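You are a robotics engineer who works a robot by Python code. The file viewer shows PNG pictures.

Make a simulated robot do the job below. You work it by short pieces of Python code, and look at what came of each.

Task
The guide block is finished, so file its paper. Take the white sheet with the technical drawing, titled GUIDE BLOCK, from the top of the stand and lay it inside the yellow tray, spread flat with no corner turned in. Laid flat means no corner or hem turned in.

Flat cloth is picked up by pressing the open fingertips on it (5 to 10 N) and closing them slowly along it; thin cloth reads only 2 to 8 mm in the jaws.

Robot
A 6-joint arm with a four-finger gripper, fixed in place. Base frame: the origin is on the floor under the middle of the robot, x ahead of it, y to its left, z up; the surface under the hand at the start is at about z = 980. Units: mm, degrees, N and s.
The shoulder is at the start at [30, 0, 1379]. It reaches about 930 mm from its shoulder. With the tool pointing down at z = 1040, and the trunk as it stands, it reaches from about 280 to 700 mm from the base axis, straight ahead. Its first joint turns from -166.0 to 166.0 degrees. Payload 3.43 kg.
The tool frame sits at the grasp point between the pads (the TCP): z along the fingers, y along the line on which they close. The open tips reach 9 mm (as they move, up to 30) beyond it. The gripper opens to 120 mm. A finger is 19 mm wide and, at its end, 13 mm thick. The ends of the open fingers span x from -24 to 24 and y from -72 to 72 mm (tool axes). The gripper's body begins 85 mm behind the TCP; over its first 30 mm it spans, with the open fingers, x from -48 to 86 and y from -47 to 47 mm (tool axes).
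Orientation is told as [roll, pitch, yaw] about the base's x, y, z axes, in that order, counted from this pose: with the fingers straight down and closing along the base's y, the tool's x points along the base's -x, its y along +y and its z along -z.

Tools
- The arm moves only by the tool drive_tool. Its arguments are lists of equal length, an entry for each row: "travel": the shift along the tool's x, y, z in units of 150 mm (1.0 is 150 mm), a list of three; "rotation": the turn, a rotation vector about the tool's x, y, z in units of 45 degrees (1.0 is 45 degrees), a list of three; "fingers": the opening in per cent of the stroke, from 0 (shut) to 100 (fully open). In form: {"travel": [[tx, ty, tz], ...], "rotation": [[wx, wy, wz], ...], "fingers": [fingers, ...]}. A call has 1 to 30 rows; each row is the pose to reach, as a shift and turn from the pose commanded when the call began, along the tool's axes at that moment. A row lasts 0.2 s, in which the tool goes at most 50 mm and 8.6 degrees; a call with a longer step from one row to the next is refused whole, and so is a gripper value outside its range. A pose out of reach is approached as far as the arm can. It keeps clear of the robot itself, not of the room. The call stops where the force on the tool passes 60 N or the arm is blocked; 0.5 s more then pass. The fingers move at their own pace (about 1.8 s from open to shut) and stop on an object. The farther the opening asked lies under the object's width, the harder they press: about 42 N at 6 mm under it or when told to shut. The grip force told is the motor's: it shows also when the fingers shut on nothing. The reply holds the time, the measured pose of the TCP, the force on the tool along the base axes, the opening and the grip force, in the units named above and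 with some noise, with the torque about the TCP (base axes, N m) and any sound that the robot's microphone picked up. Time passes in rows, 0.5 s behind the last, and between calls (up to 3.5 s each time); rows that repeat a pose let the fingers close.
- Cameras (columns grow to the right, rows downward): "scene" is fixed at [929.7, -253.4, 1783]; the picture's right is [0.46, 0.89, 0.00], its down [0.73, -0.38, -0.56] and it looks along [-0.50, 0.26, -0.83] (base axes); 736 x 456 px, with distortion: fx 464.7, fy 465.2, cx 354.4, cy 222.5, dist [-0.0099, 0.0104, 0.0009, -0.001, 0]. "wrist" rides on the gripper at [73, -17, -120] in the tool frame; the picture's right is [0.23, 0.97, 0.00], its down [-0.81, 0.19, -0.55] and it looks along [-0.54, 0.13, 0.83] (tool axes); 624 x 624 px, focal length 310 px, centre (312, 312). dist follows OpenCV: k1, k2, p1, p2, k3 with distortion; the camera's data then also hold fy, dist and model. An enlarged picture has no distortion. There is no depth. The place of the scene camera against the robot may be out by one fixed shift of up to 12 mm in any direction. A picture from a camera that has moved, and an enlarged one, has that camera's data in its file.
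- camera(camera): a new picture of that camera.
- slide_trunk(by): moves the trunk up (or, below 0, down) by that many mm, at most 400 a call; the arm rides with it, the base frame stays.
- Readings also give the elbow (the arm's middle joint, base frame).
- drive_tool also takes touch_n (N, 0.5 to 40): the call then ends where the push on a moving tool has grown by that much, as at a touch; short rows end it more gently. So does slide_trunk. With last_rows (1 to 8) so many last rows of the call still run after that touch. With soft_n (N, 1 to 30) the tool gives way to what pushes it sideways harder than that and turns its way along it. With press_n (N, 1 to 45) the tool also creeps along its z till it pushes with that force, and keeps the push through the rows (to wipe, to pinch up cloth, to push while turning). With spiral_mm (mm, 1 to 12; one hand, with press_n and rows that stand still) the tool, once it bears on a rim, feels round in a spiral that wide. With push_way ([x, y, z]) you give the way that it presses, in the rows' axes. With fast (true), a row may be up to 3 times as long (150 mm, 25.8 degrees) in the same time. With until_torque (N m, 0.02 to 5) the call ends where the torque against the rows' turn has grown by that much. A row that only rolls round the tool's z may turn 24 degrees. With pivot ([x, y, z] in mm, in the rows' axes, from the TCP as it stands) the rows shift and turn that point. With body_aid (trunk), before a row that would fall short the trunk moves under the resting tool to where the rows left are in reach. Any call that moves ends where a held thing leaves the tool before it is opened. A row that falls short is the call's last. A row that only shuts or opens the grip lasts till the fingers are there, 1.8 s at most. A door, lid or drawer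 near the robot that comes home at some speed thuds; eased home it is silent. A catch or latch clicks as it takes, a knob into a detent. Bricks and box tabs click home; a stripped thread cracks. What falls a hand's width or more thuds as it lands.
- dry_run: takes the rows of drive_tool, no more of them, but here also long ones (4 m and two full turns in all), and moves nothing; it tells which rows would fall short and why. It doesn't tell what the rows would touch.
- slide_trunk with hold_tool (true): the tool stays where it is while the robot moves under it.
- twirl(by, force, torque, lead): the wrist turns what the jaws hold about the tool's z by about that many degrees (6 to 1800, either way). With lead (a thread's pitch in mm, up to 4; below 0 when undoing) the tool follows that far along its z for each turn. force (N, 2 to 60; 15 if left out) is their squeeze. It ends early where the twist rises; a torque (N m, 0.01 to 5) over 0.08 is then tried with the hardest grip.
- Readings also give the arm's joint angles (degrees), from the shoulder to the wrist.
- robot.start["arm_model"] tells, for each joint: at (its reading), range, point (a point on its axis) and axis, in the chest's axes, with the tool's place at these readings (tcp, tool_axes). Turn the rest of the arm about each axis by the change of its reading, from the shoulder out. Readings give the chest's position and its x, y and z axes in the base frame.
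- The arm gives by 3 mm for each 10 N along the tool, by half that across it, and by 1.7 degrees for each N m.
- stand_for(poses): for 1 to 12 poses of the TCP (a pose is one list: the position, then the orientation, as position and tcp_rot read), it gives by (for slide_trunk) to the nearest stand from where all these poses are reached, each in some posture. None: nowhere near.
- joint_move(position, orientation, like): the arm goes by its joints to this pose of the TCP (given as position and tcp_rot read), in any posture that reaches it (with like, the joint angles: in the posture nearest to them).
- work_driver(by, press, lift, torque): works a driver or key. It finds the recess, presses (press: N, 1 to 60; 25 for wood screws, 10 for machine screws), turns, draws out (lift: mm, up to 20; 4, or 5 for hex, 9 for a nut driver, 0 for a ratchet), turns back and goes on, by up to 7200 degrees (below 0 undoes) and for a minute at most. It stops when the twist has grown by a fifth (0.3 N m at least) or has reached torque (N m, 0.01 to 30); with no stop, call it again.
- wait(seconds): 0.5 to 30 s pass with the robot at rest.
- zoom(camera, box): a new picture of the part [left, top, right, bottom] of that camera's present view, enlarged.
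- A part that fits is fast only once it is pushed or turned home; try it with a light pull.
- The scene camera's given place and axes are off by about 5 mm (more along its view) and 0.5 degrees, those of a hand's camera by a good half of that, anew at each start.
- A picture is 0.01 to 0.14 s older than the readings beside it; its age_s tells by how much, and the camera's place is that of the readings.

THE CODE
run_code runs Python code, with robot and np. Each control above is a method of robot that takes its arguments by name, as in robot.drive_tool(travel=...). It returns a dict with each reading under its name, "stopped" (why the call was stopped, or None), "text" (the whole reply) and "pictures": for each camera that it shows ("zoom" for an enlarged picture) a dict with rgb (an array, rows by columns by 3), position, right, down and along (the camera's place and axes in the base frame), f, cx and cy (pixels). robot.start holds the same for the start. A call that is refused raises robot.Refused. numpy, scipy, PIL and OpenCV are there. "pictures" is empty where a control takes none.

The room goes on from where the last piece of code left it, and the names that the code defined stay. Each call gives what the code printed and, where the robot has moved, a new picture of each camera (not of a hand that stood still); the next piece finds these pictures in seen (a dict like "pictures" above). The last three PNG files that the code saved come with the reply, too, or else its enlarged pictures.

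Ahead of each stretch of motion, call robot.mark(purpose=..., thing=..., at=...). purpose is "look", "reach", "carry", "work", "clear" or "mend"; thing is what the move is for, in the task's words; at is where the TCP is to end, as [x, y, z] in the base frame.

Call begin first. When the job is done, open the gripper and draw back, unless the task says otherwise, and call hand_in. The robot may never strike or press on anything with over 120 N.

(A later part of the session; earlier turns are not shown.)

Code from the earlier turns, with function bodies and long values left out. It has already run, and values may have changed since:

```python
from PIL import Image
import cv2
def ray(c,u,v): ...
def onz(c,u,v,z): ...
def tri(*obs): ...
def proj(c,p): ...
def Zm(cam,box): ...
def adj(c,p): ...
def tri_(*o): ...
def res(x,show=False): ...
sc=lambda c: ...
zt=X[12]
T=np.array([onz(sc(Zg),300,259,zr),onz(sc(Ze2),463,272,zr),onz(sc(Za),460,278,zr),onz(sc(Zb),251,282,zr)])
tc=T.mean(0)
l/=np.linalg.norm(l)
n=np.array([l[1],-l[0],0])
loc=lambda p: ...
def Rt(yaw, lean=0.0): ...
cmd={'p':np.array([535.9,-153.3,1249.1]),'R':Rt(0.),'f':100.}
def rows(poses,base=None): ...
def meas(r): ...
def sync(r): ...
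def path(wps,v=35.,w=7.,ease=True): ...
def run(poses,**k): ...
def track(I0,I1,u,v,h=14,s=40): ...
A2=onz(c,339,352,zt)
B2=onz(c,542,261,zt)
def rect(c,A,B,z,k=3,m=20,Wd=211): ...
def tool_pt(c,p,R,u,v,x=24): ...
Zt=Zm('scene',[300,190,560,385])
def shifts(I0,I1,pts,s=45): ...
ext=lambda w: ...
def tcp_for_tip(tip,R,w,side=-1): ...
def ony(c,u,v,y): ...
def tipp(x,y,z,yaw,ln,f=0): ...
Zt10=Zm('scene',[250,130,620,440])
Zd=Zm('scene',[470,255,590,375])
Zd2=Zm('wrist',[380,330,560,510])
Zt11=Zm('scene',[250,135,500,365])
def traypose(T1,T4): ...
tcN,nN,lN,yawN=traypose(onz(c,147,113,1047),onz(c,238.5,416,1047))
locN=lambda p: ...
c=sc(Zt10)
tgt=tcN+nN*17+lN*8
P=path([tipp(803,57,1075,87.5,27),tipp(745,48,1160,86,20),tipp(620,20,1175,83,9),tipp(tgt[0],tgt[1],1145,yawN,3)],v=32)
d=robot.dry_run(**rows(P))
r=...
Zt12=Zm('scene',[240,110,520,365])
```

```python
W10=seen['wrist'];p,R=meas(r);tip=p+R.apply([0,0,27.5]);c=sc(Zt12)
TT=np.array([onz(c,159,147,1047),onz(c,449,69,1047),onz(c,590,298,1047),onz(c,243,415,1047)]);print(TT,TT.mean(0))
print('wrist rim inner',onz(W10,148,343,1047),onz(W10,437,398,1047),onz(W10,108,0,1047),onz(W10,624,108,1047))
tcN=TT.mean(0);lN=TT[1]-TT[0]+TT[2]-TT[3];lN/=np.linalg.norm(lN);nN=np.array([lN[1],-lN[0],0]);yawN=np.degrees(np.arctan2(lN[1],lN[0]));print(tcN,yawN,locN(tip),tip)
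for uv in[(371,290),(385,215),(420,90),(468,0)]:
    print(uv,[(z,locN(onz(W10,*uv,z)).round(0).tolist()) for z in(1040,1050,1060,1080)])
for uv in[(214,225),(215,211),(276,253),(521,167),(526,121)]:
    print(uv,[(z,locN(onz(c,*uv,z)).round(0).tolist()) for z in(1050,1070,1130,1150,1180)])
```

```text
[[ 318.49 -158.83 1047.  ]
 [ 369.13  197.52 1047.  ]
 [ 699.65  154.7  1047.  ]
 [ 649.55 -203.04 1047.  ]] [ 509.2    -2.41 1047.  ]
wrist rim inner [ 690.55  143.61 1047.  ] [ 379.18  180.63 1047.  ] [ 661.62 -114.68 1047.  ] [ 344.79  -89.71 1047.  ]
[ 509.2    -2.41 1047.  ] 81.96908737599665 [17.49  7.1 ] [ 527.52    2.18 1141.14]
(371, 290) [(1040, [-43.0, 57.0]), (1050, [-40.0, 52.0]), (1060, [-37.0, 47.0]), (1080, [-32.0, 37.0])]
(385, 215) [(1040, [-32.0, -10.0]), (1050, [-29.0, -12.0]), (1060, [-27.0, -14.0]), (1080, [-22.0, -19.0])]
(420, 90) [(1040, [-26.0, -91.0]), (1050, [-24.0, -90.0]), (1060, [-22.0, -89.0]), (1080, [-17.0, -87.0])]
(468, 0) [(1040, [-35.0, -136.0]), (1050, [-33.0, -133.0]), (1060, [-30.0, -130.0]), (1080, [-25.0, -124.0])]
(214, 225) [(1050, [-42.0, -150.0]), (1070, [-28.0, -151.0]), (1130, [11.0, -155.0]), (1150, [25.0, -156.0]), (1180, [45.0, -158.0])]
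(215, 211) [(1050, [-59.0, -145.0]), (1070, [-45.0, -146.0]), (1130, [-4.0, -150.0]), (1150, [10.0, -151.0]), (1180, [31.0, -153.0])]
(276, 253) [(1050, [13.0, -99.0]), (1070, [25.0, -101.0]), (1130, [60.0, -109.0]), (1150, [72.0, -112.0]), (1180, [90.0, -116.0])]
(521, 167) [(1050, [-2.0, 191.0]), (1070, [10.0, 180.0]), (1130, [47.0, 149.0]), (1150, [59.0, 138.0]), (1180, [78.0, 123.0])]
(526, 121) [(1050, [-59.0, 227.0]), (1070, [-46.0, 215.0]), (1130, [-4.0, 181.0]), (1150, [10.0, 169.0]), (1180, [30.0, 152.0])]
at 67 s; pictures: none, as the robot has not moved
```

```python
def tl(n_,l_,z,ln,f=0):
    q=tcN+nN*n_+lN*l_;return tipp(q[0],q[1],z,yawN+0.3,ln,f)
off=cmd['p']-p;print('cmd-meas',off)
sync(r)
P=path([tl(-22,8,1105,0),tl(-33,8,1074,0),tl(-8,8,1050,0),tl(10,8,1022,0),tl(19,8,995,0)],v=18)
d=robot.dry_run(**rows(P));print(len(P),d['text'])
if 'every row' in d['text']: r=run(P)
Zt13=Zm('scene',[250,135,515,365])
```

```text
cmd-meas [1.9  0.28 3.86]
13 every row is in reach
{'stopped': None, 'time_s': 70.9, 'position': [529.1, 3.8, 1024.0], 'tcp_rot': [0.1, -0.1, 82.3], 'contact_force': [-0.1, -0.6, 0.1], 'torque': [-0.01, -0.05, -0.01], 'width': 1.6, 'grip_force': 42.0, 'joint angles': [-0.4, 47.4, 0.0, 98.2, 0.2, 34.5, -82.0]}
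at 71 s; pictures: scene, wrist, 145_zoom.png
```

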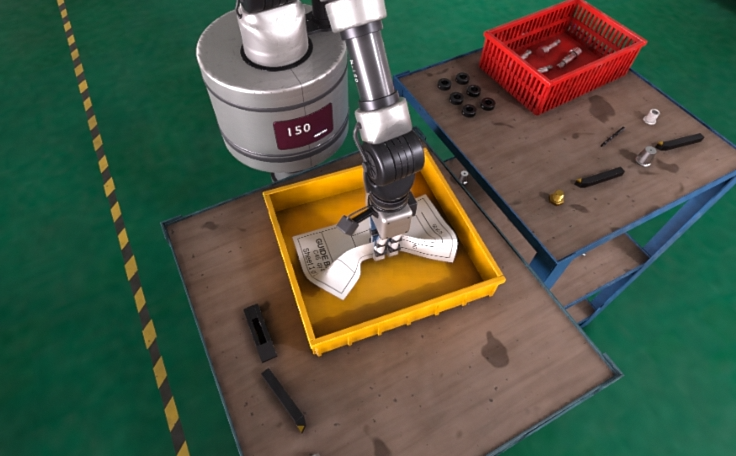

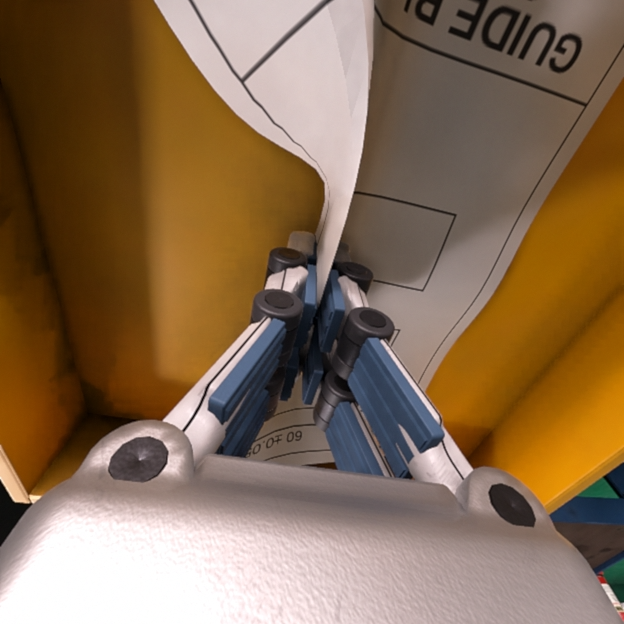

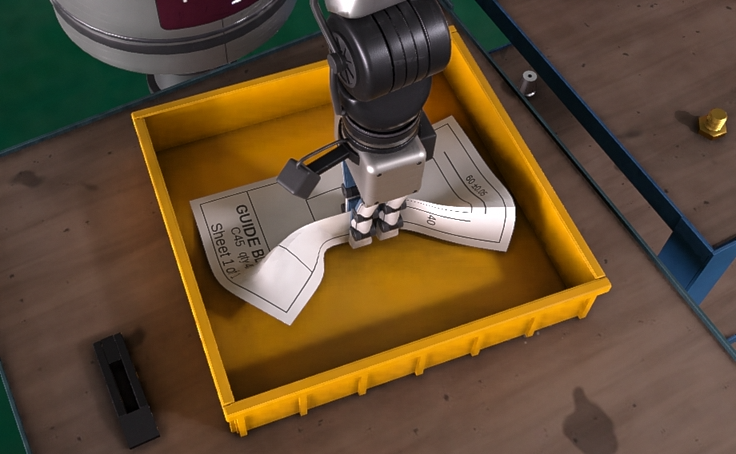

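```python
robot.mark(purpose='clear',thing='white sheet GUIDE BLOCK',at=[535.,2.,1040.])
p0=cmd['p'].copy();R=cmd['R']
P=[(p0+nN*min(i,6)*1.2+[0,0,max(0,i-3)*3.],R,f) for i,f in enumerate([11,22,33,44,55,66,77,85])]
r=run(P)
Zt14=Zm('scene',[250,135,515,365])
```

```text
{'stopped': None, 'time_s': 73.3, 'position': [536.6, 2.1, 1035.9], 'tcp_rot': [0.1, -0.1, 82.3], 'contact_force': [0.3, 0.8, -0.1], 'torque': [0.02, -0.04, 0.01], 'width': 101.6, 'grip_force': 0.0, 'joint angles': [-0.1, 46.7, 0.0, 96.8, 0.1, 36.5, -82.3]}
at 73 s; pictures: scene, wrist, 148_zoom.png
```

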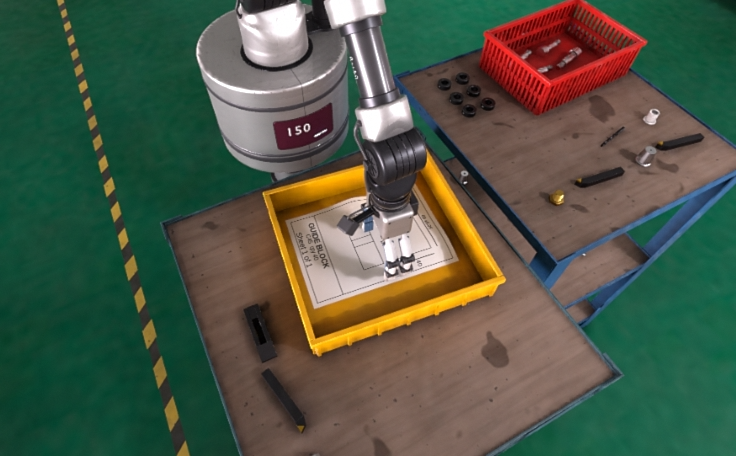

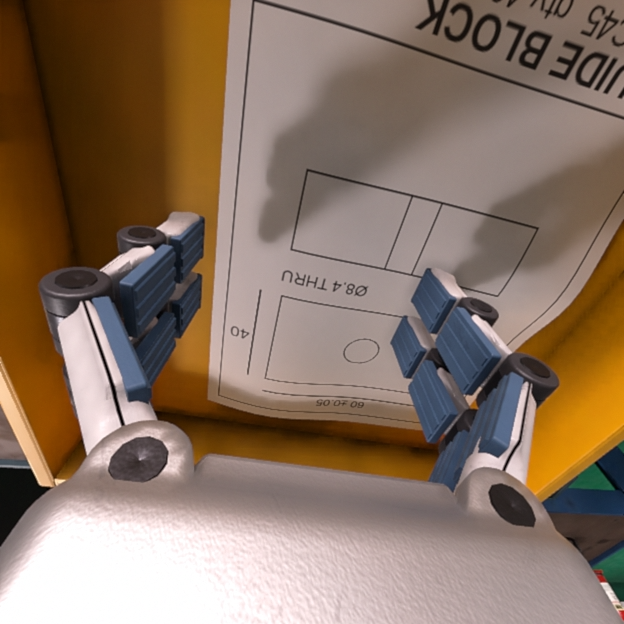

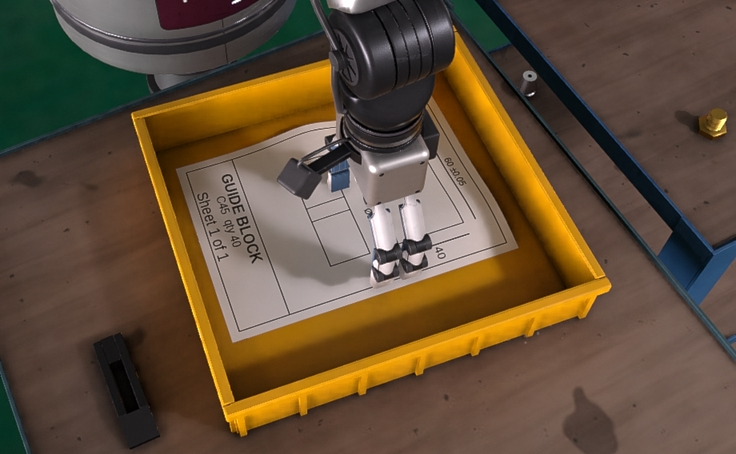

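```python
W11=seen['wrist']
Za4=Zm('scene',[280,180,390,250]);Zb4=Zm('scene',[395,180,480,280]);Zc4=Zm('wrist',[190,260,440,460])
c=sc(Zt14)
for nm,uv in dict(A=(233,343),B=(518,248),D=(176,170)).items(): print(nm,locN(onz(c,*uv,986)))
print(tri((c,518,248),(W11,207,400)))
```

```text
A [  83.36 -152.05]
B [ 80.23 145.99]
D [-126.97 -152.95]
(array([608.9, 131.1, 985.8]), [0.1, 0.1])
at 73 s; pictures: 150_zoom.png, 151_zoom.png, 152_zoom.png
```

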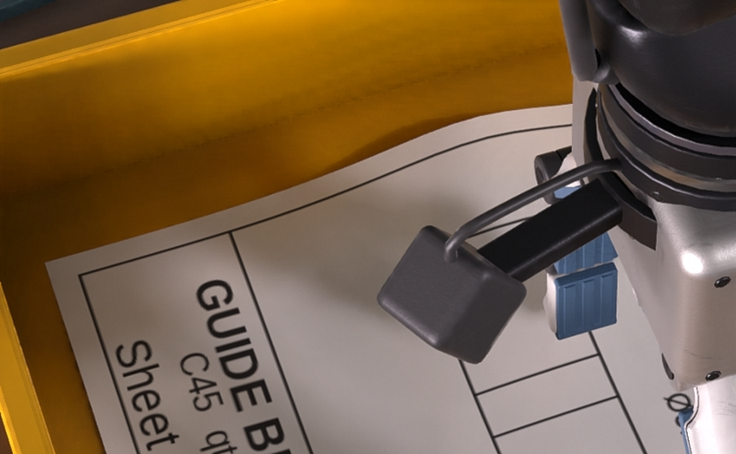

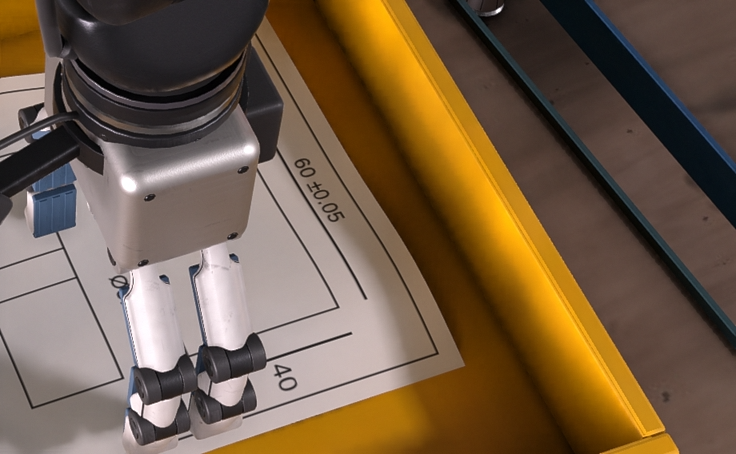

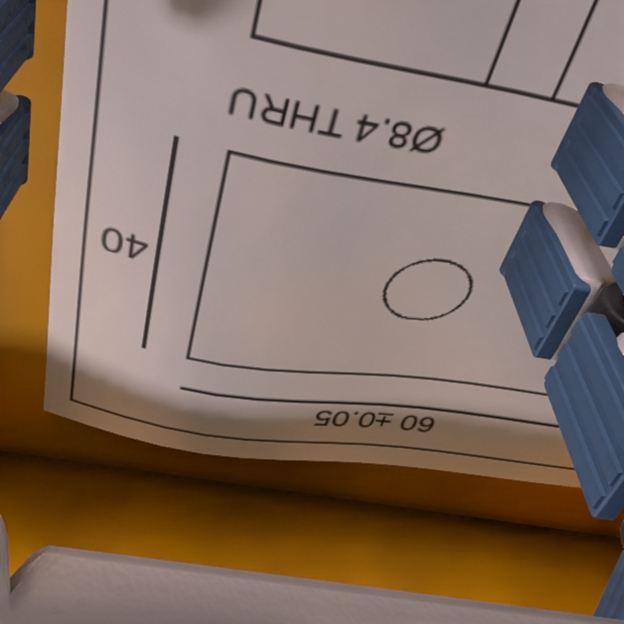

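```python
def onplane(c,u,v,p0,nrm):
    o,d=ray(c,u,v);return o+d*((p0-o)@nrm)/(d@nrm)
print([onplane(sc(Za4),*uv,tcN+nN*-127.5,nN)[2].round(1) for uv in[(47,263),(300,187),(400,145),(470,118),(520,109),(570,104)]])
print([onplane(sc(Zb4),*uv,tcN+lN*146,lN)[2].round(1) for uv in[(465,364),(430,290),(402,240),(365,185),(320,105)]])
print([onplane(Zc4,*uv,tcN+lN*146,lN)[2].round(1) for uv in[(45,410),(130,435),(210,455),(290,460),(400,464),(560,484)]])
Za5=Zm('scene',[280,180,390,250]);Zc5=Zm('wrist',[190,260,440,460])
```

```text
[np.float64(986.6), np.float64(988.9), np.float64(996.2), np.float64(1000.1), np.float64(997.4), np.float64(992.4)]
[np.float64(988.2), np.float64(993.8), np.float64(993.4), np.float64(986.7), np.float64(985.7)]
[np.float64(985.2), np.float64(989.7), np.float64(992.7), np.float64(989.9), np.float64(984.6), np.float64(982.4)]
at 73 s; pictures: 153_zoom.png, 154_zoom.png
```

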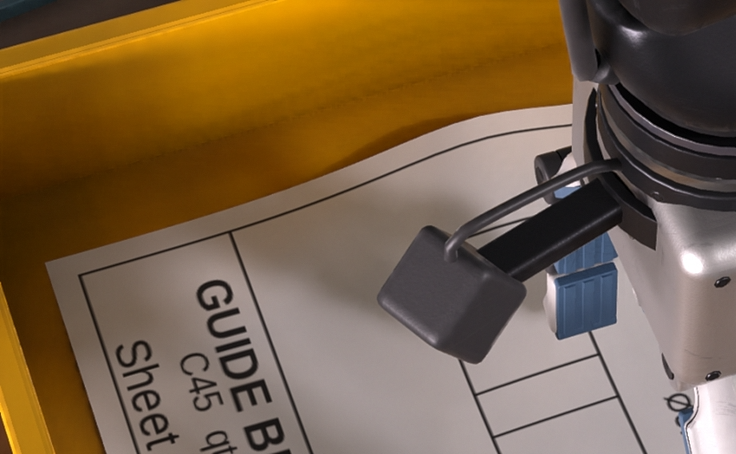

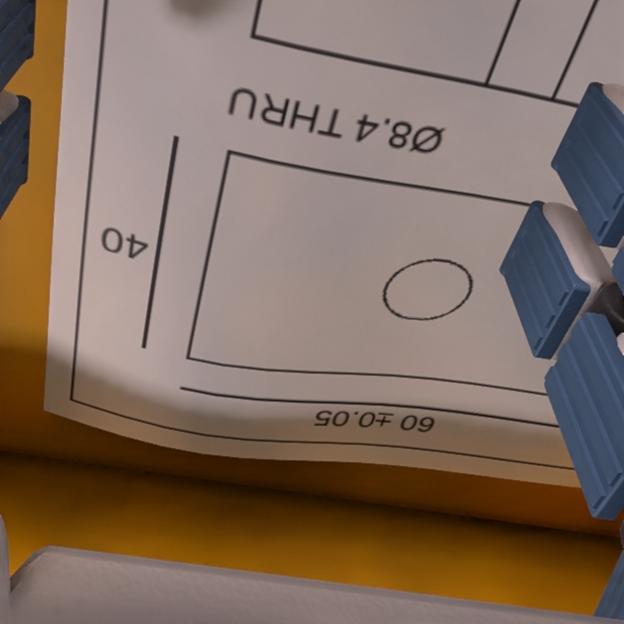

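```python
w1=onplane(sc(Za4),475,117,tcN+nN*-127.5,nN);w2=onplane(Zc4,205,454,tcN+lN*146,lN);print(locN(w1),locN(w2))
Rn=Rt(yawN+0.3)
def at(n_,l_,z): q=tcN+nN*n_+lN*l_;return np.array([q[0],q[1],z])
sync(r);cmd['R']=Rn
n2_=locN(w2)[0]+3-31
robot.mark(purpose='work',thing='white sheet GUIDE BLOCK',at=at(n2_,116,1016).round(1).tolist())
P=path([(at(n2_+4,95,1040),Rn,48),(at(n2_,116,1028),Rn,40)],v=25)
d=robot.dry_run(**rows(P));print(len(P),d['text'])
if 'every row' in d['text']:
    r=run(P)
    r=run([(at(n2_,116,z),Rn,40) for z in (1024,1020,1017,1015,1013,1011)],touch_n=3)
Zt15=Zm('scene',[250,135,515,365])
```

```text
[-127.5    -5.96] [ 26.34 146.  ]
7 every row is in reach
{'stopped': None, 'time_s': 75.0, 'position': [524.0, 112.8, 1028.5], 'tcp_rot': [0.1, 0.2, 82.3], 'contact_force': [0.1, -0.2, -0.6], 'torque': [-0.01, -0.02, 0.0], 'width': 47.5, 'grip_force': 0.0, 'joint angles': [-13.0, 47.5, 0.0, 96.7, -0.3, 35.9, -69.0]}
{'stopped': "stopped in row 6: the force on the tool changed by as much as was asked; the commanded pose now lies on the row's line, as far along as the tool got", 'time_s': 76.8, 'position': [522.4, 111.2, 1014.4], 'tcp_rot': [0.1, 0.2, 82.3], 'contact_force': [-0.3, -0.1, 0.9], 'torque': [-0.03, -0.01, 0.01], 'width': 47.5, 'grip_force': 0.1, 'joint angles': [-12.9, 49.2, 0.0, 96.6, -0.3, 34.4, -69.2]}
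at 77 s; pictures: scene, wrist, 158_zoom.png
```

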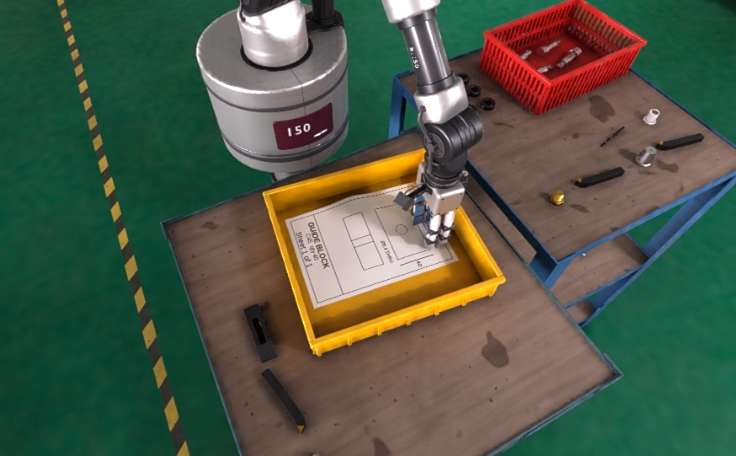

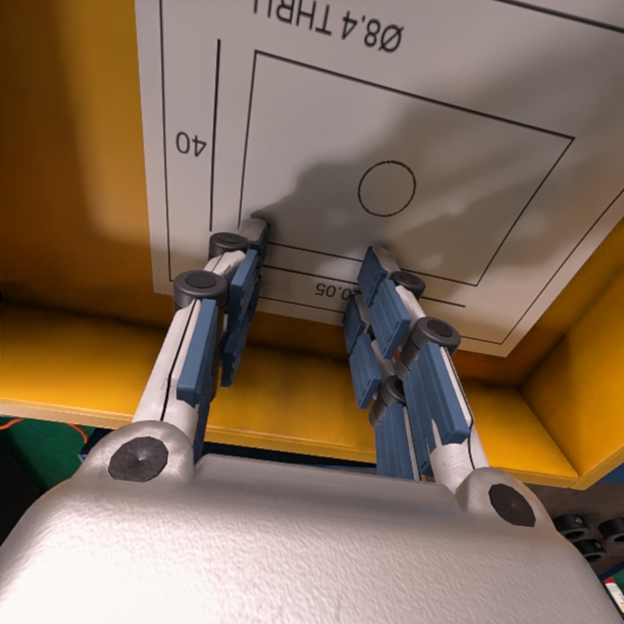

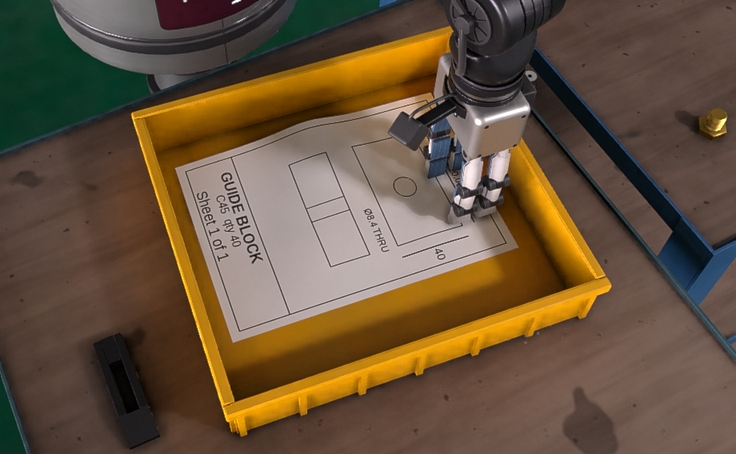

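```python
cmd['R']=Rn
robot.mark(purpose='work',thing='white sheet GUIDE BLOCK',at=at(-86,-6,1015).round(1).tolist())
P=path([(at(-8,108,1036),Rn,40),(at(-74,10,1044),Rn,40),(at(-86,-6,1030),Rn,40)],v=28)
d=robot.dry_run(**rows(P));print(len(P),d['text'])
if 'every row' in d['text']:
    r=run(P)
    r=run([(at(-86,-6,z),Rn,40) for z in (1025,1020,1017,1015,1013,1011)],touch_n=3)
Zt16=Zm('scene',[250,135,515,365])
```

```text
8 every row is in reach
{'stopped': None, 'time_s': 78.9, 'position': [426.0, 4.3, 1030.7], 'tcp_rot': [0.1, 0.1, 82.3], 'contact_force': [-0.1, -0.2, 0.9], 'torque': [0.0, 0.01, 0.02], 'width': 47.5, 'grip_force': 0.0, 'joint angles': [-0.7, 37.2, 0.0, 121.7, -0.3, 21.2, -81.4]}
{'stopped': "stopped in row 6: the force on the tool changed by as much as was asked; the commanded pose now lies on the row's line, as far along as the tool got", 'time_s': 80.7, 'position': [422.4, 3.5, 1016.1], 'tcp_rot': [0.0, 0.2, 82.3], 'contact_force': [0.7, 0.1, 0.8], 'torque': [0.01, -0.02, 0.0], 'width': 47.5, 'grip_force': 0.1, 'joint angles': [-0.8, 39.4, 0.0, 121.6, -0.4, 19.1, -81.1]}
at 81 s; pictures: scene, wrist, 163_zoom.png
```

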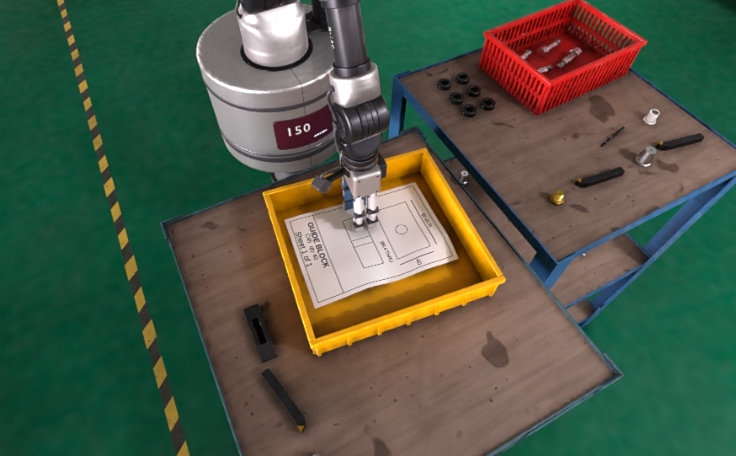

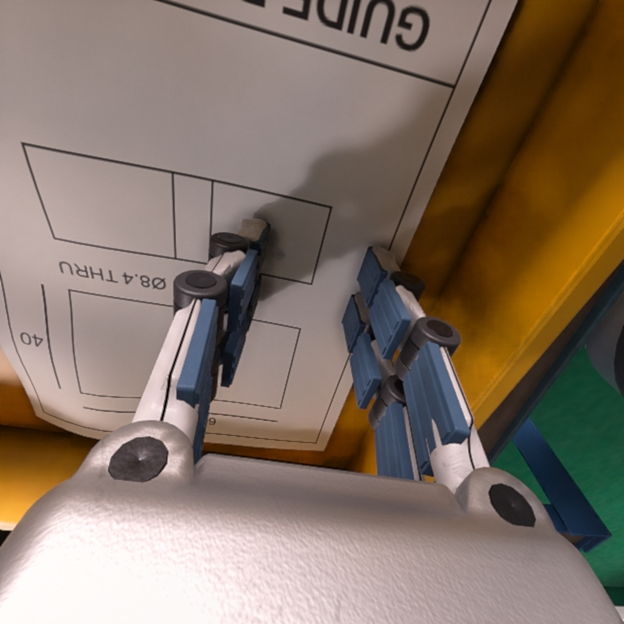

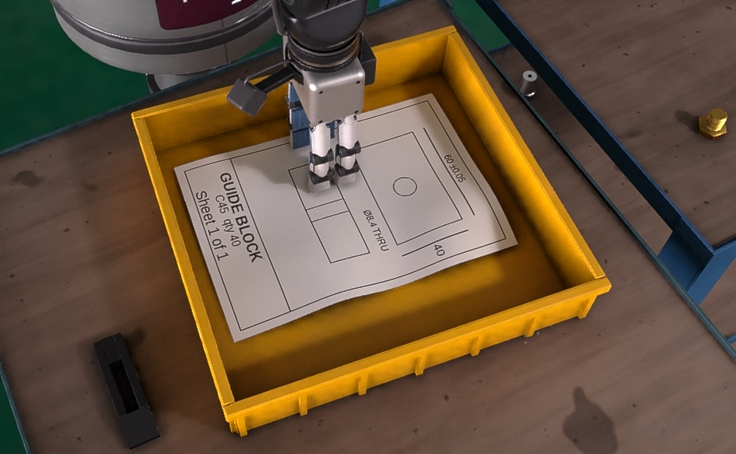

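```python
Zp=Zm('scene',[275,175,470,315]);c=sc(Zt16)
A4=onz(c,235,342,986);B4=onz(c,518,245,986);C4=onz(c,432,93,986);D4=onz(c,174,168,986)
print([np.linalg.norm(a-b).round(1) for a,b in[(A4,B4),(B4,C4),(C4,D4),(D4,A4),(A4,C4),(B4,D4)]])
c=sc(Zt15);A5=onz(c,233,342,986);B5=onz(c,518,248,986)
i1=rect(sc(Zt15),A5,B5,986)
i0=rect(sc(Zt),A2+[1.5,0,0],B2+[2.5,0,0],zt)
def nrm(i):
    g=i[...,2].astype('f4');return np.clip(g/(cv2.GaussianBlur(cv2.dilate(g,np.ones((9,9))),(0,0),5)+8)*255,0,255).astype('u1')
Image.fromarray(np.dstack([nrm(i0),nrm(i1),nrm(i1)])).save('ov.png')
Image.fromarray(Zp['rgb']).save('now.png')
Zw=Zm('wrist',[0,110,260,370]);Image.fromarray(Zw['rgb']).save('noww.png')
```

```text
[np.float64(297.6), np.float64(209.9), np.float64(299.5), np.float64(213.3), np.float64(365.7), np.float64(366.2)]
at 81 s; pictures: ov.png, now.png, noww.png
```

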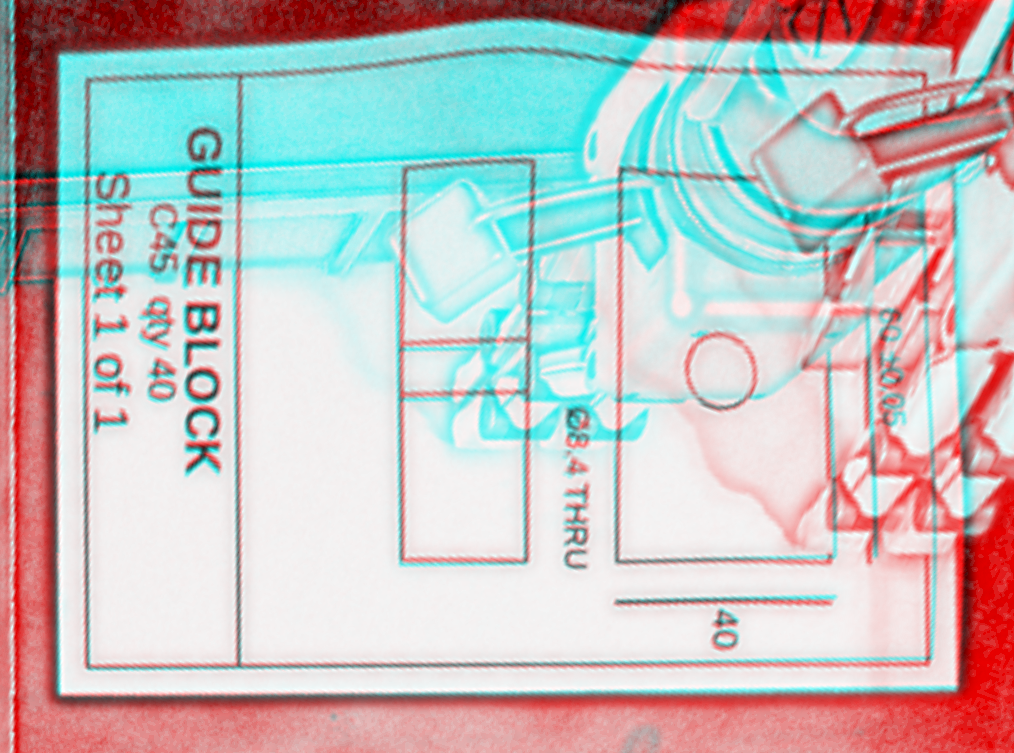

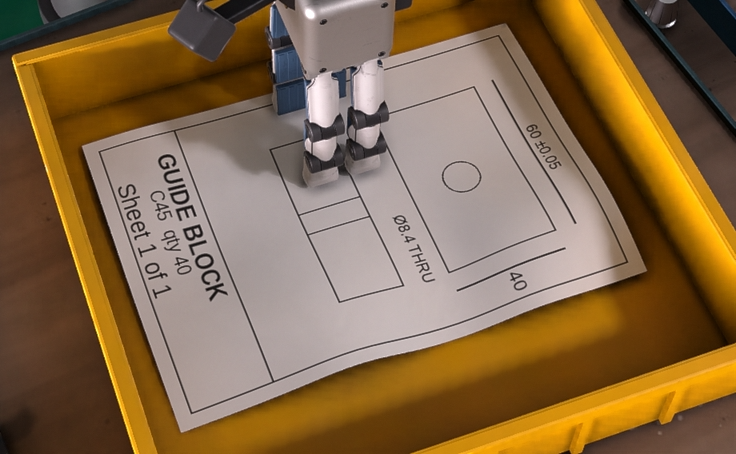

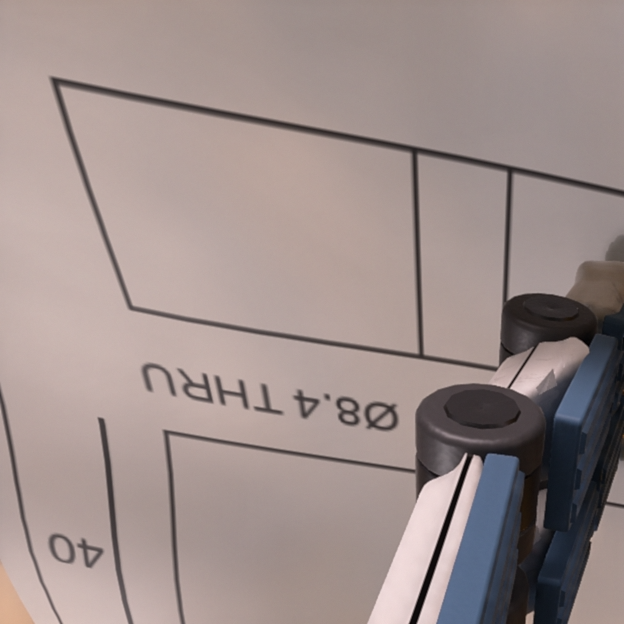

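```python
W12=seen['wrist'];print('back wall',[locN(onz(W12,*uv,985)) for uv in[(575,70),(490,205)]])
cmd['R']=Rn
gb=at(-161.5,0,1049)
robot.mark(purpose='reach',thing='yellow tray',at=gb.round(1).tolist())
P=path([(at(-91,-5,1070),Rn,40),(at(-124,-2,1093),Rn,38),(at(-159,0,1086),Rn,34),(gb,Rn,28)],v=24)
gb2=np.array([*(tc-n*161.5)[:2],1049.])
d=robot.dry_run(**rows(P+[(gb2,Rt(77),3)]));print(len(P),d['text'])
if 'every row' in d['text']:
    r=run(P)
Zt17=Zm('scene',[250,135,515,365])
```

```text
back wall [array([-162.14, -111.64]), array([-157.9 ,  -59.07])]
9 every row is in reach
{'stopped': None, 'time_s': 82.8, 'position': [351.9, 20.4, 1048.1], 'tcp_rot': [0.3, -0.2, 82.2], 'contact_force': [0.8, 0.6, -0.5], 'torque': [-0.01, -0.02, -0.04], 'width': 35.2, 'grip_force': 0.1, 'joint angles': [-3.5, 28.7, 0.0, 136.1, 0.7, 15.6, -79.4]}
at 83 s; pictures: scene, wrist, 169_zoom.png
```

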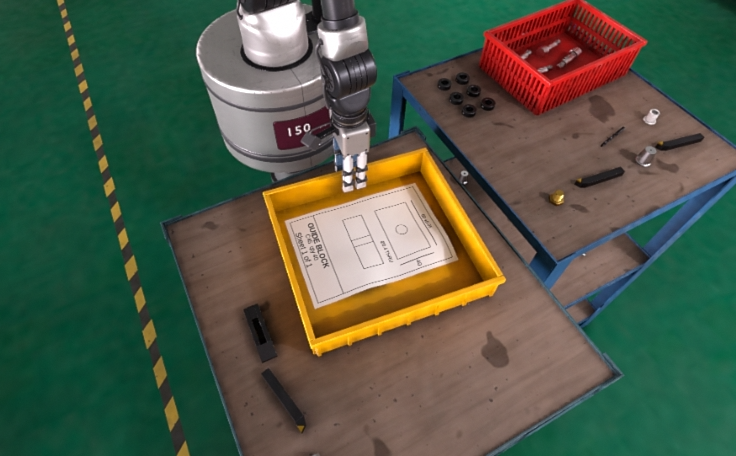

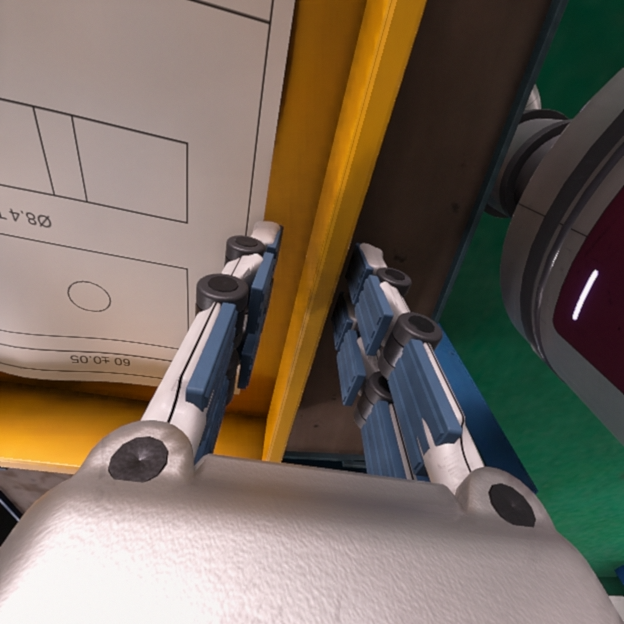

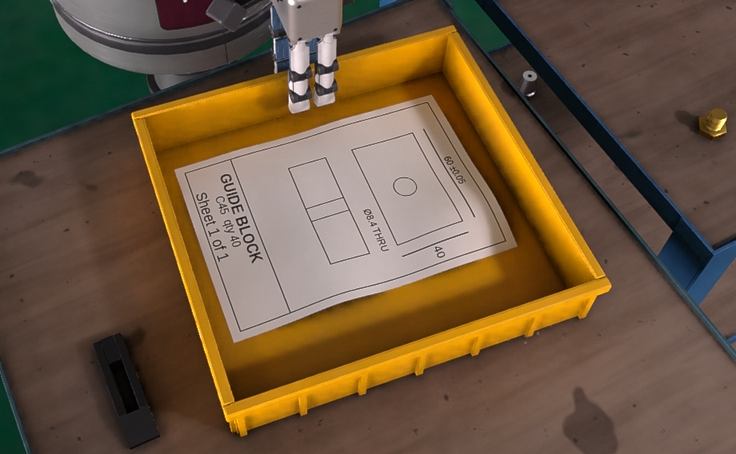

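```python
r=run([(cmd['p']-nN*1.5,Rn,3)])
if r['grip_force']>10:
    robot.mark(purpose='carry',thing='yellow tray',at=gb2.round(1).tolist())
    r=run(path([(gb2-nN*1.0+[0,0,1],Rt(76.9),3)],v=14))
Zt18=Zm('scene',[262,160,530,385])
```

```text
{'stopped': None, 'time_s': 83.9, 'position': [349.0, 20.1, 1048.3], 'tcp_rot': [0.3, 0.0, 82.6], 'contact_force': [-0.3, -0.2, -0.3], 'torque': [0.02, -0.01, 0.01], 'width': 4.0, 'grip_force': 15.1, 'joint angles': [-3.4, 28.6, 0.0, 136.4, 0.7, 15.4, -79.8]}
{'stopped': None, 'time_s': 86.5, 'position': [406.7, 27.4, 1048.9], 'tcp_rot': [0.3, 0.2, 77.4], 'contact_force': [-1.4, 0.3, -1.4], 'torque': [0.13, 0.09, 0.07], 'width': 4.0, 'grip_force': 39.8, 'joint angles': [-4.3, 32.8, 0.0, 125.3, -0.2, 22.2, -72.9]}
at 87 s; pictures: scene, wrist, 173_zoom.png
```

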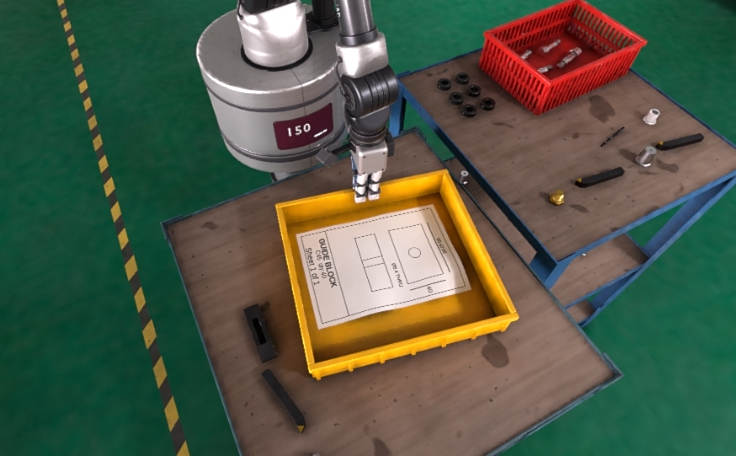

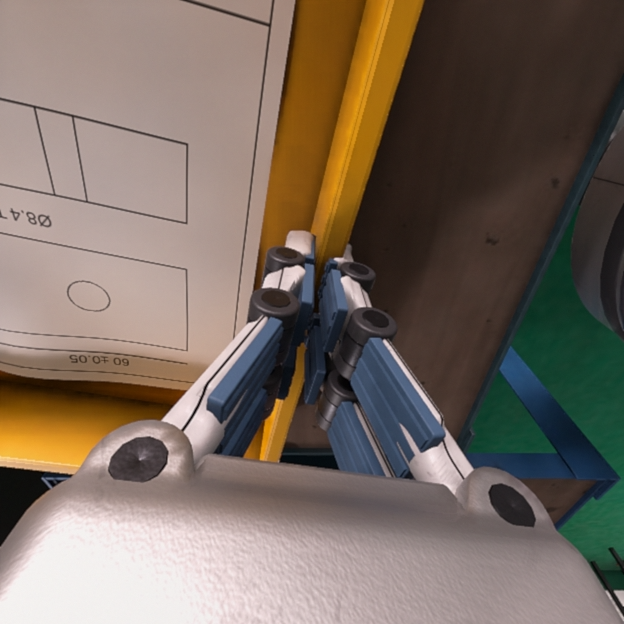

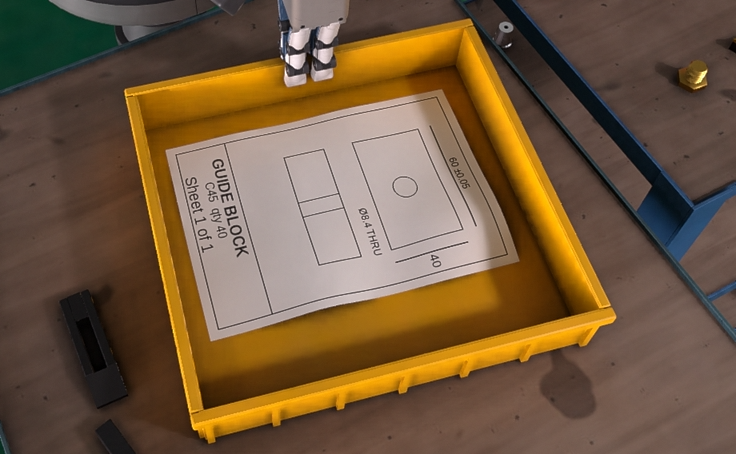

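```python
c=sc(Zt18)
TT=np.array([onz(c,124,89,1047),onz(c,470,18,1047),onz(c,615,313,1047),onz(c,191,421,1047)]);print(TT.mean(0)-tc,TT-T)
W13=seen['wrist']
def sub(I,u,v):
    g=cv2.cvtColor(I['rgb'],cv2.COLOR_RGB2GRAY);return cv2.cornerSubPix(g,np.array([[[u,v]]],'f4'),(3,3),(-1,-1),(3,30,0.01))[0,0]
for s_,w_ in[((284,157),(187,143)),((324,149),(187,222)),((299,202),(73,117)),((303,216),(34,107)),((340,194),(87,202)),((345,208),(53,194)),((352,143),(187,269)),((419,129),(187,351)),((224,143),(271,24))]:
    q,e=tri((c,*s_),(W13,*w_));print(loc(q).round(0),q[2],e)
Zp2=Zm('scene',[285,195,480,335])
g=Zp2['rgb'].astype(int);m=((g[...,2]>0.62*g[...,0])&(g[...,2]>70)).astype('u1');m=cv2.morphologyEx(m,cv2.MORPH_CLOSE,np.ones((7,7)))
cn=max(cv2.findContours(m,cv2.RETR_EXTERNAL,cv2.CHAIN_APPROX_NONE)[0],key=cv2.contourArea)[:,0]
Q=np.array([loc(onz(sc(Zp2),u,v,986)) for u,v in cn]);print('area ratio',cv2.contourArea(Q.astype('f4'))/(299.5*211),Q.min(0),Q.max(0))
```

```text
[-0.52  0.03  0.  ] [[-0.35 -0.21  0.  ]
 [ 0.37  0.59  0.  ]
 [-0.04  0.33  0.  ]
 [-2.07 -0.6   0.  ]]
[-85. -42.] 994.5 [1.1, 1.1]
[-85.  -0.] 992.0 [1.5, 1.5]
[-32. -40.] 993.5 [0.9, 0.9]
[-15. -40.] 994.4 [0.8, 0.8]
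[-31.   1.] 991.6 [1.0, 1.0]
[-14.   1.] 992.4 [1.3, 1.3]
[-85.  30.] 991.1 [0.9, 0.9]
[-86. 103.] 988.0 [1.2, 1.2]
[-118.  -95.] 993.2 [0.5, 0.5]
area ratio 0.979044743039421 [-132.49 -154.2 ] [ 81.9  149.74]
at 87 s; pictures: 175_zoom.png
```

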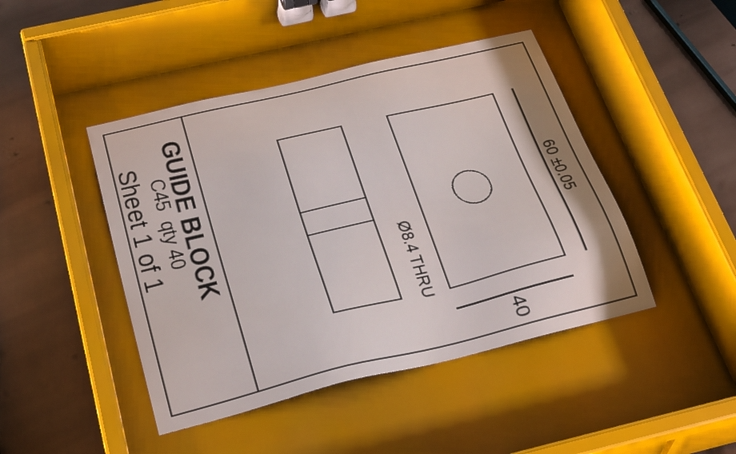

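```python
def at0(n_,l_,z): q=tc+n*n_+l*l_;return np.array([q[0],q[1],z])
Ro=Rt(77.2)
robot.mark(purpose='clear',thing='yellow tray',at=at0(-160,0,1088).round(1).tolist())
r=run([(cmd['p'],cmd['R'],22)])
robot.mark(purpose='work',thing='white sheet GUIDE BLOCK',at=at0(70,122,1014).round(1).tolist())
P=path([(at0(-160,0,1088),Ro,22),(at0(-60,52,1092),Ro,22),(at0(42,107,1055),Ro,22),(at0(51,112,1027),Ro,22)],v=32)
d=robot.dry_run(**rows(P));print(len(P),d['text'])
if 'every row' in d['text']:
    r=run(P)
    r=run([(at0(51,112,z),Ro,22) for z in (1022,1018,1015,1013,1011,1009)],touch_n=3)
    if r['stopped']:
        p0=cmd['p'].copy();cmd['R']=Ro
        r=run([(p0+(n*19+l*10)*t,Ro,22) for t in (0,0.1,0.3,0.55,0.8,1)],press_n=3)
Zp3=Zm('scene',[285,195,490,342])
```

```text
{'stopped': None, 'time_s': 88.0, 'position': [406.8, 27.4, 1048.8], 'tcp_rot': [0.3, 0.1, 77.0], 'contact_force': [-0.7, 0.0, 0.5], 'torque': [0.0, 0.05, 0.02], 'width': 26.2, 'grip_force': 0.1, 'joint angles': [-4.3, 32.8, 0.0, 125.3, -0.2, 22.1, -72.4]}
12 every row is in reach
{'stopped': None, 'time_s': 90.8, 'position': [640.7, 91.2, 1025.0], 'tcp_rot': [0.2, 0.1, 77.6], 'contact_force': [-0.5, -0.5, 0.3], 'torque': [-0.03, 0.02, 0.01], 'width': 26.2, 'grip_force': 0.0, 'joint angles': [-8.5, 63.4, 0.0, 62.5, -0.1, 54.5, -68.9]}
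{'stopped': "stopped in row 5: the force on the tool changed by as much as was asked; the commanded pose now lies on the row's line, as far along as the tool got", 'time_s': 92.2, 'position': [638.4, 90.3, 1013.6], 'tcp_rot': [0.1, 0.1, 77.6], 'contact_force': [-0.1, 0.1, 0.3], 'torque': [0.0, -0.02, -0.01], 'width': 26.2, 'grip_force': 0.1, 'joint angles': [-8.6, 64.2, 0.0, 62.9, -0.1, 53.2, -68.8]}
{'stopped': None, 'time_s': 93.8, 'position': [658.8, 96.9, 1014.3], 'tcp_rot': [0.1, 0.1, 77.5], 'contact_force': [0.7, 0.0, 2.5], 'torque': [-0.03, -0.06, 0.0], 'width': 26.2, 'grip_force': 0.0, 'joint angles': [-8.8, 68.3, 0.0, 53.9, -0.1, 58.1, -68.5]}
at 94 s; pictures: scene, wrist, 181_zoom.png
```

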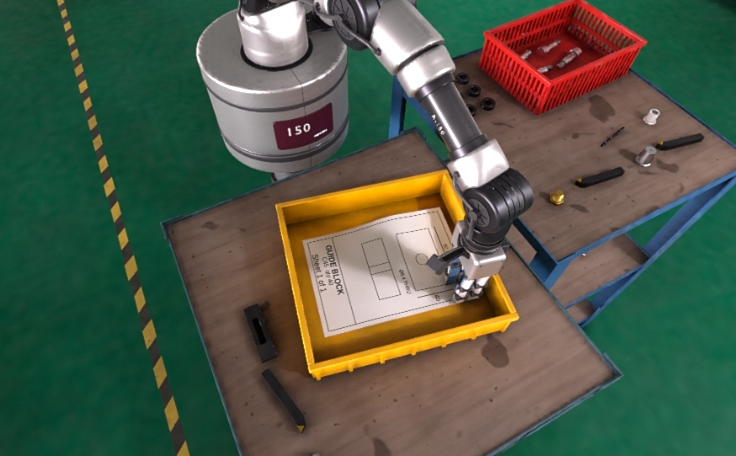

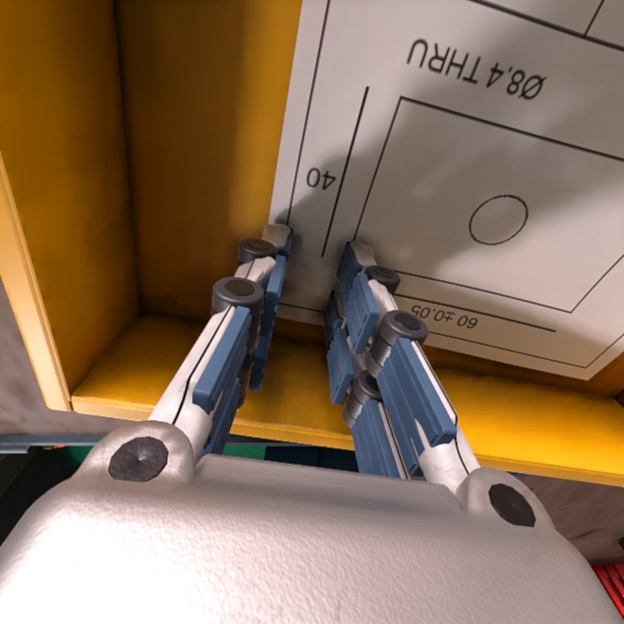

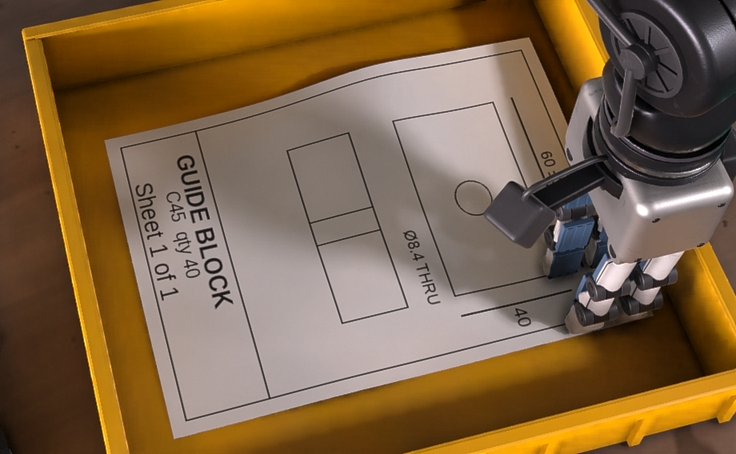

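```python
c=sc(Zp3);W14=seen['wrist']
print('A',loc(onz(c,174,438,986)),'D',loc(onz(c,105,141,986)),'C',loc(onz(c,529,37,986)),loc(onz(W14,588,379,986)),'edge',loc(onz(W14,300,322,986)))
room=170-loc(onz(W14,300,322,986))[1];dl=min(8,room-5);print(room,dl)
p0=cmd['p'].copy();cmd['R']=Ro
robot.mark(purpose='work',thing='white sheet GUIDE BLOCK',at=(p0-n*3+l*dl).round(1).tolist())
r=run([(p0+(-n*3+l*dl)*t,Ro,22) for t in (0.2,0.5,0.8,1)],press_n=3)
Zp4=Zm('scene',[285,195,490,342])
```

```text
A [  99.4  -143.56] D [-110.88 -143.64] C [-119.53  156.06] [-125.85  156.55] edge [ 71.34 155.18]
14.82188819615007 8
{'stopped': None, 'time_s': 95.1, 'position': [657.5, 106.2, 1013.9], 'tcp_rot': [0.1, 0.3, 77.5], 'contact_force': [-0.5, -0.5, 1.8], 'torque': [-0.07, -0.03, 0.02], 'width': 26.2, 'grip_force': 0.1, 'joint angles': [-9.6, 68.3, 0.0, 53.9, -0.2, 58.0, -67.7]}
at 95 s; pictures: scene, wrist, 184_zoom.png
```

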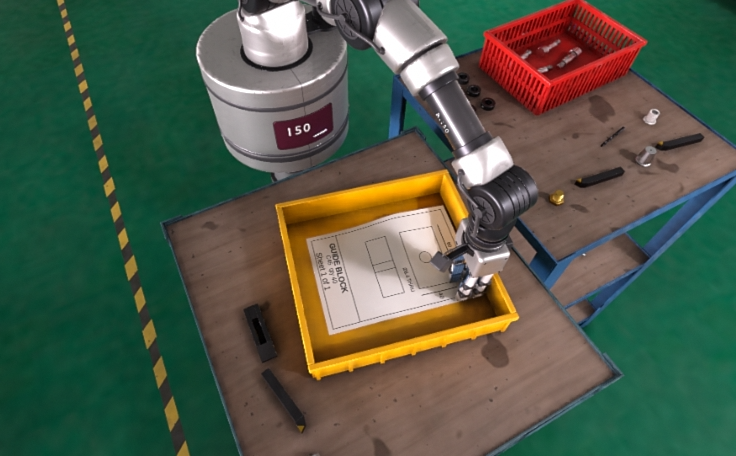

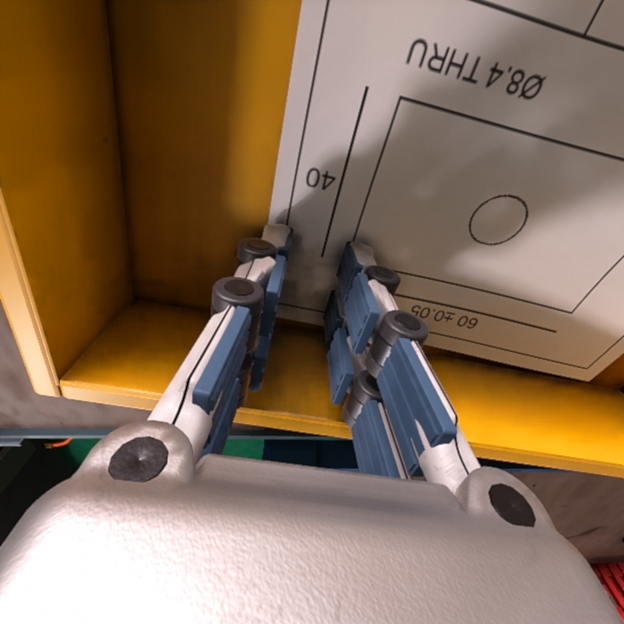

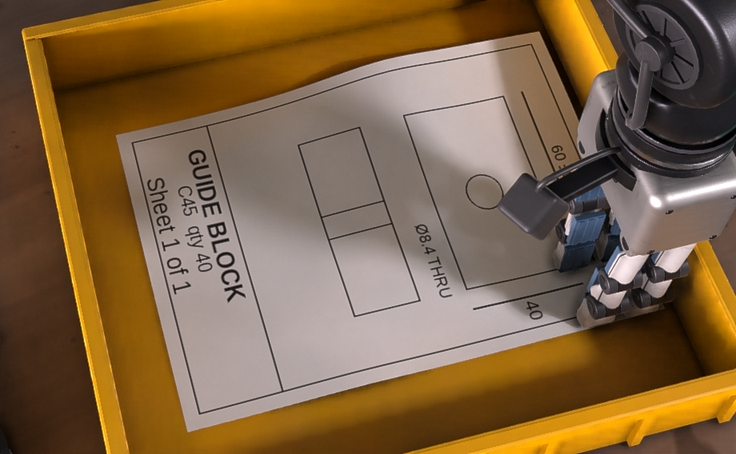

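```python
p0=cmd['p'].copy();cmd['R']=Ro
robot.mark(purpose='clear',thing='white sheet GUIDE BLOCK',at=[520.,90.,1230.])
P=path([(p0+[-4,-4,60],Ro,35),([520,90,1230],Ro,100)],v=36)
d=robot.dry_run(**rows(P));print(len(P),d['text'])
if 'every row' in d['text']: r=run(P)
Zf1=Zm('scene',[262,160,530,385])
```

```text
10 every row is in reach
{'stopped': None, 'time_s': 97.6, 'position': [521.6, 89.5, 1230.5], 'tcp_rot': [-0.1, 0.0, 77.4], 'contact_force': [-0.4, -0.7, 0.1], 'torque': [-0.01, 0.0, 0.0], 'width': 120.0, 'grip_force': 0.1, 'joint angles': [-10.2, 27.7, 0.0, 91.6, 0.0, 60.8, -67.2]}
at 98 s; pictures: scene, wrist, 188_zoom.png
```

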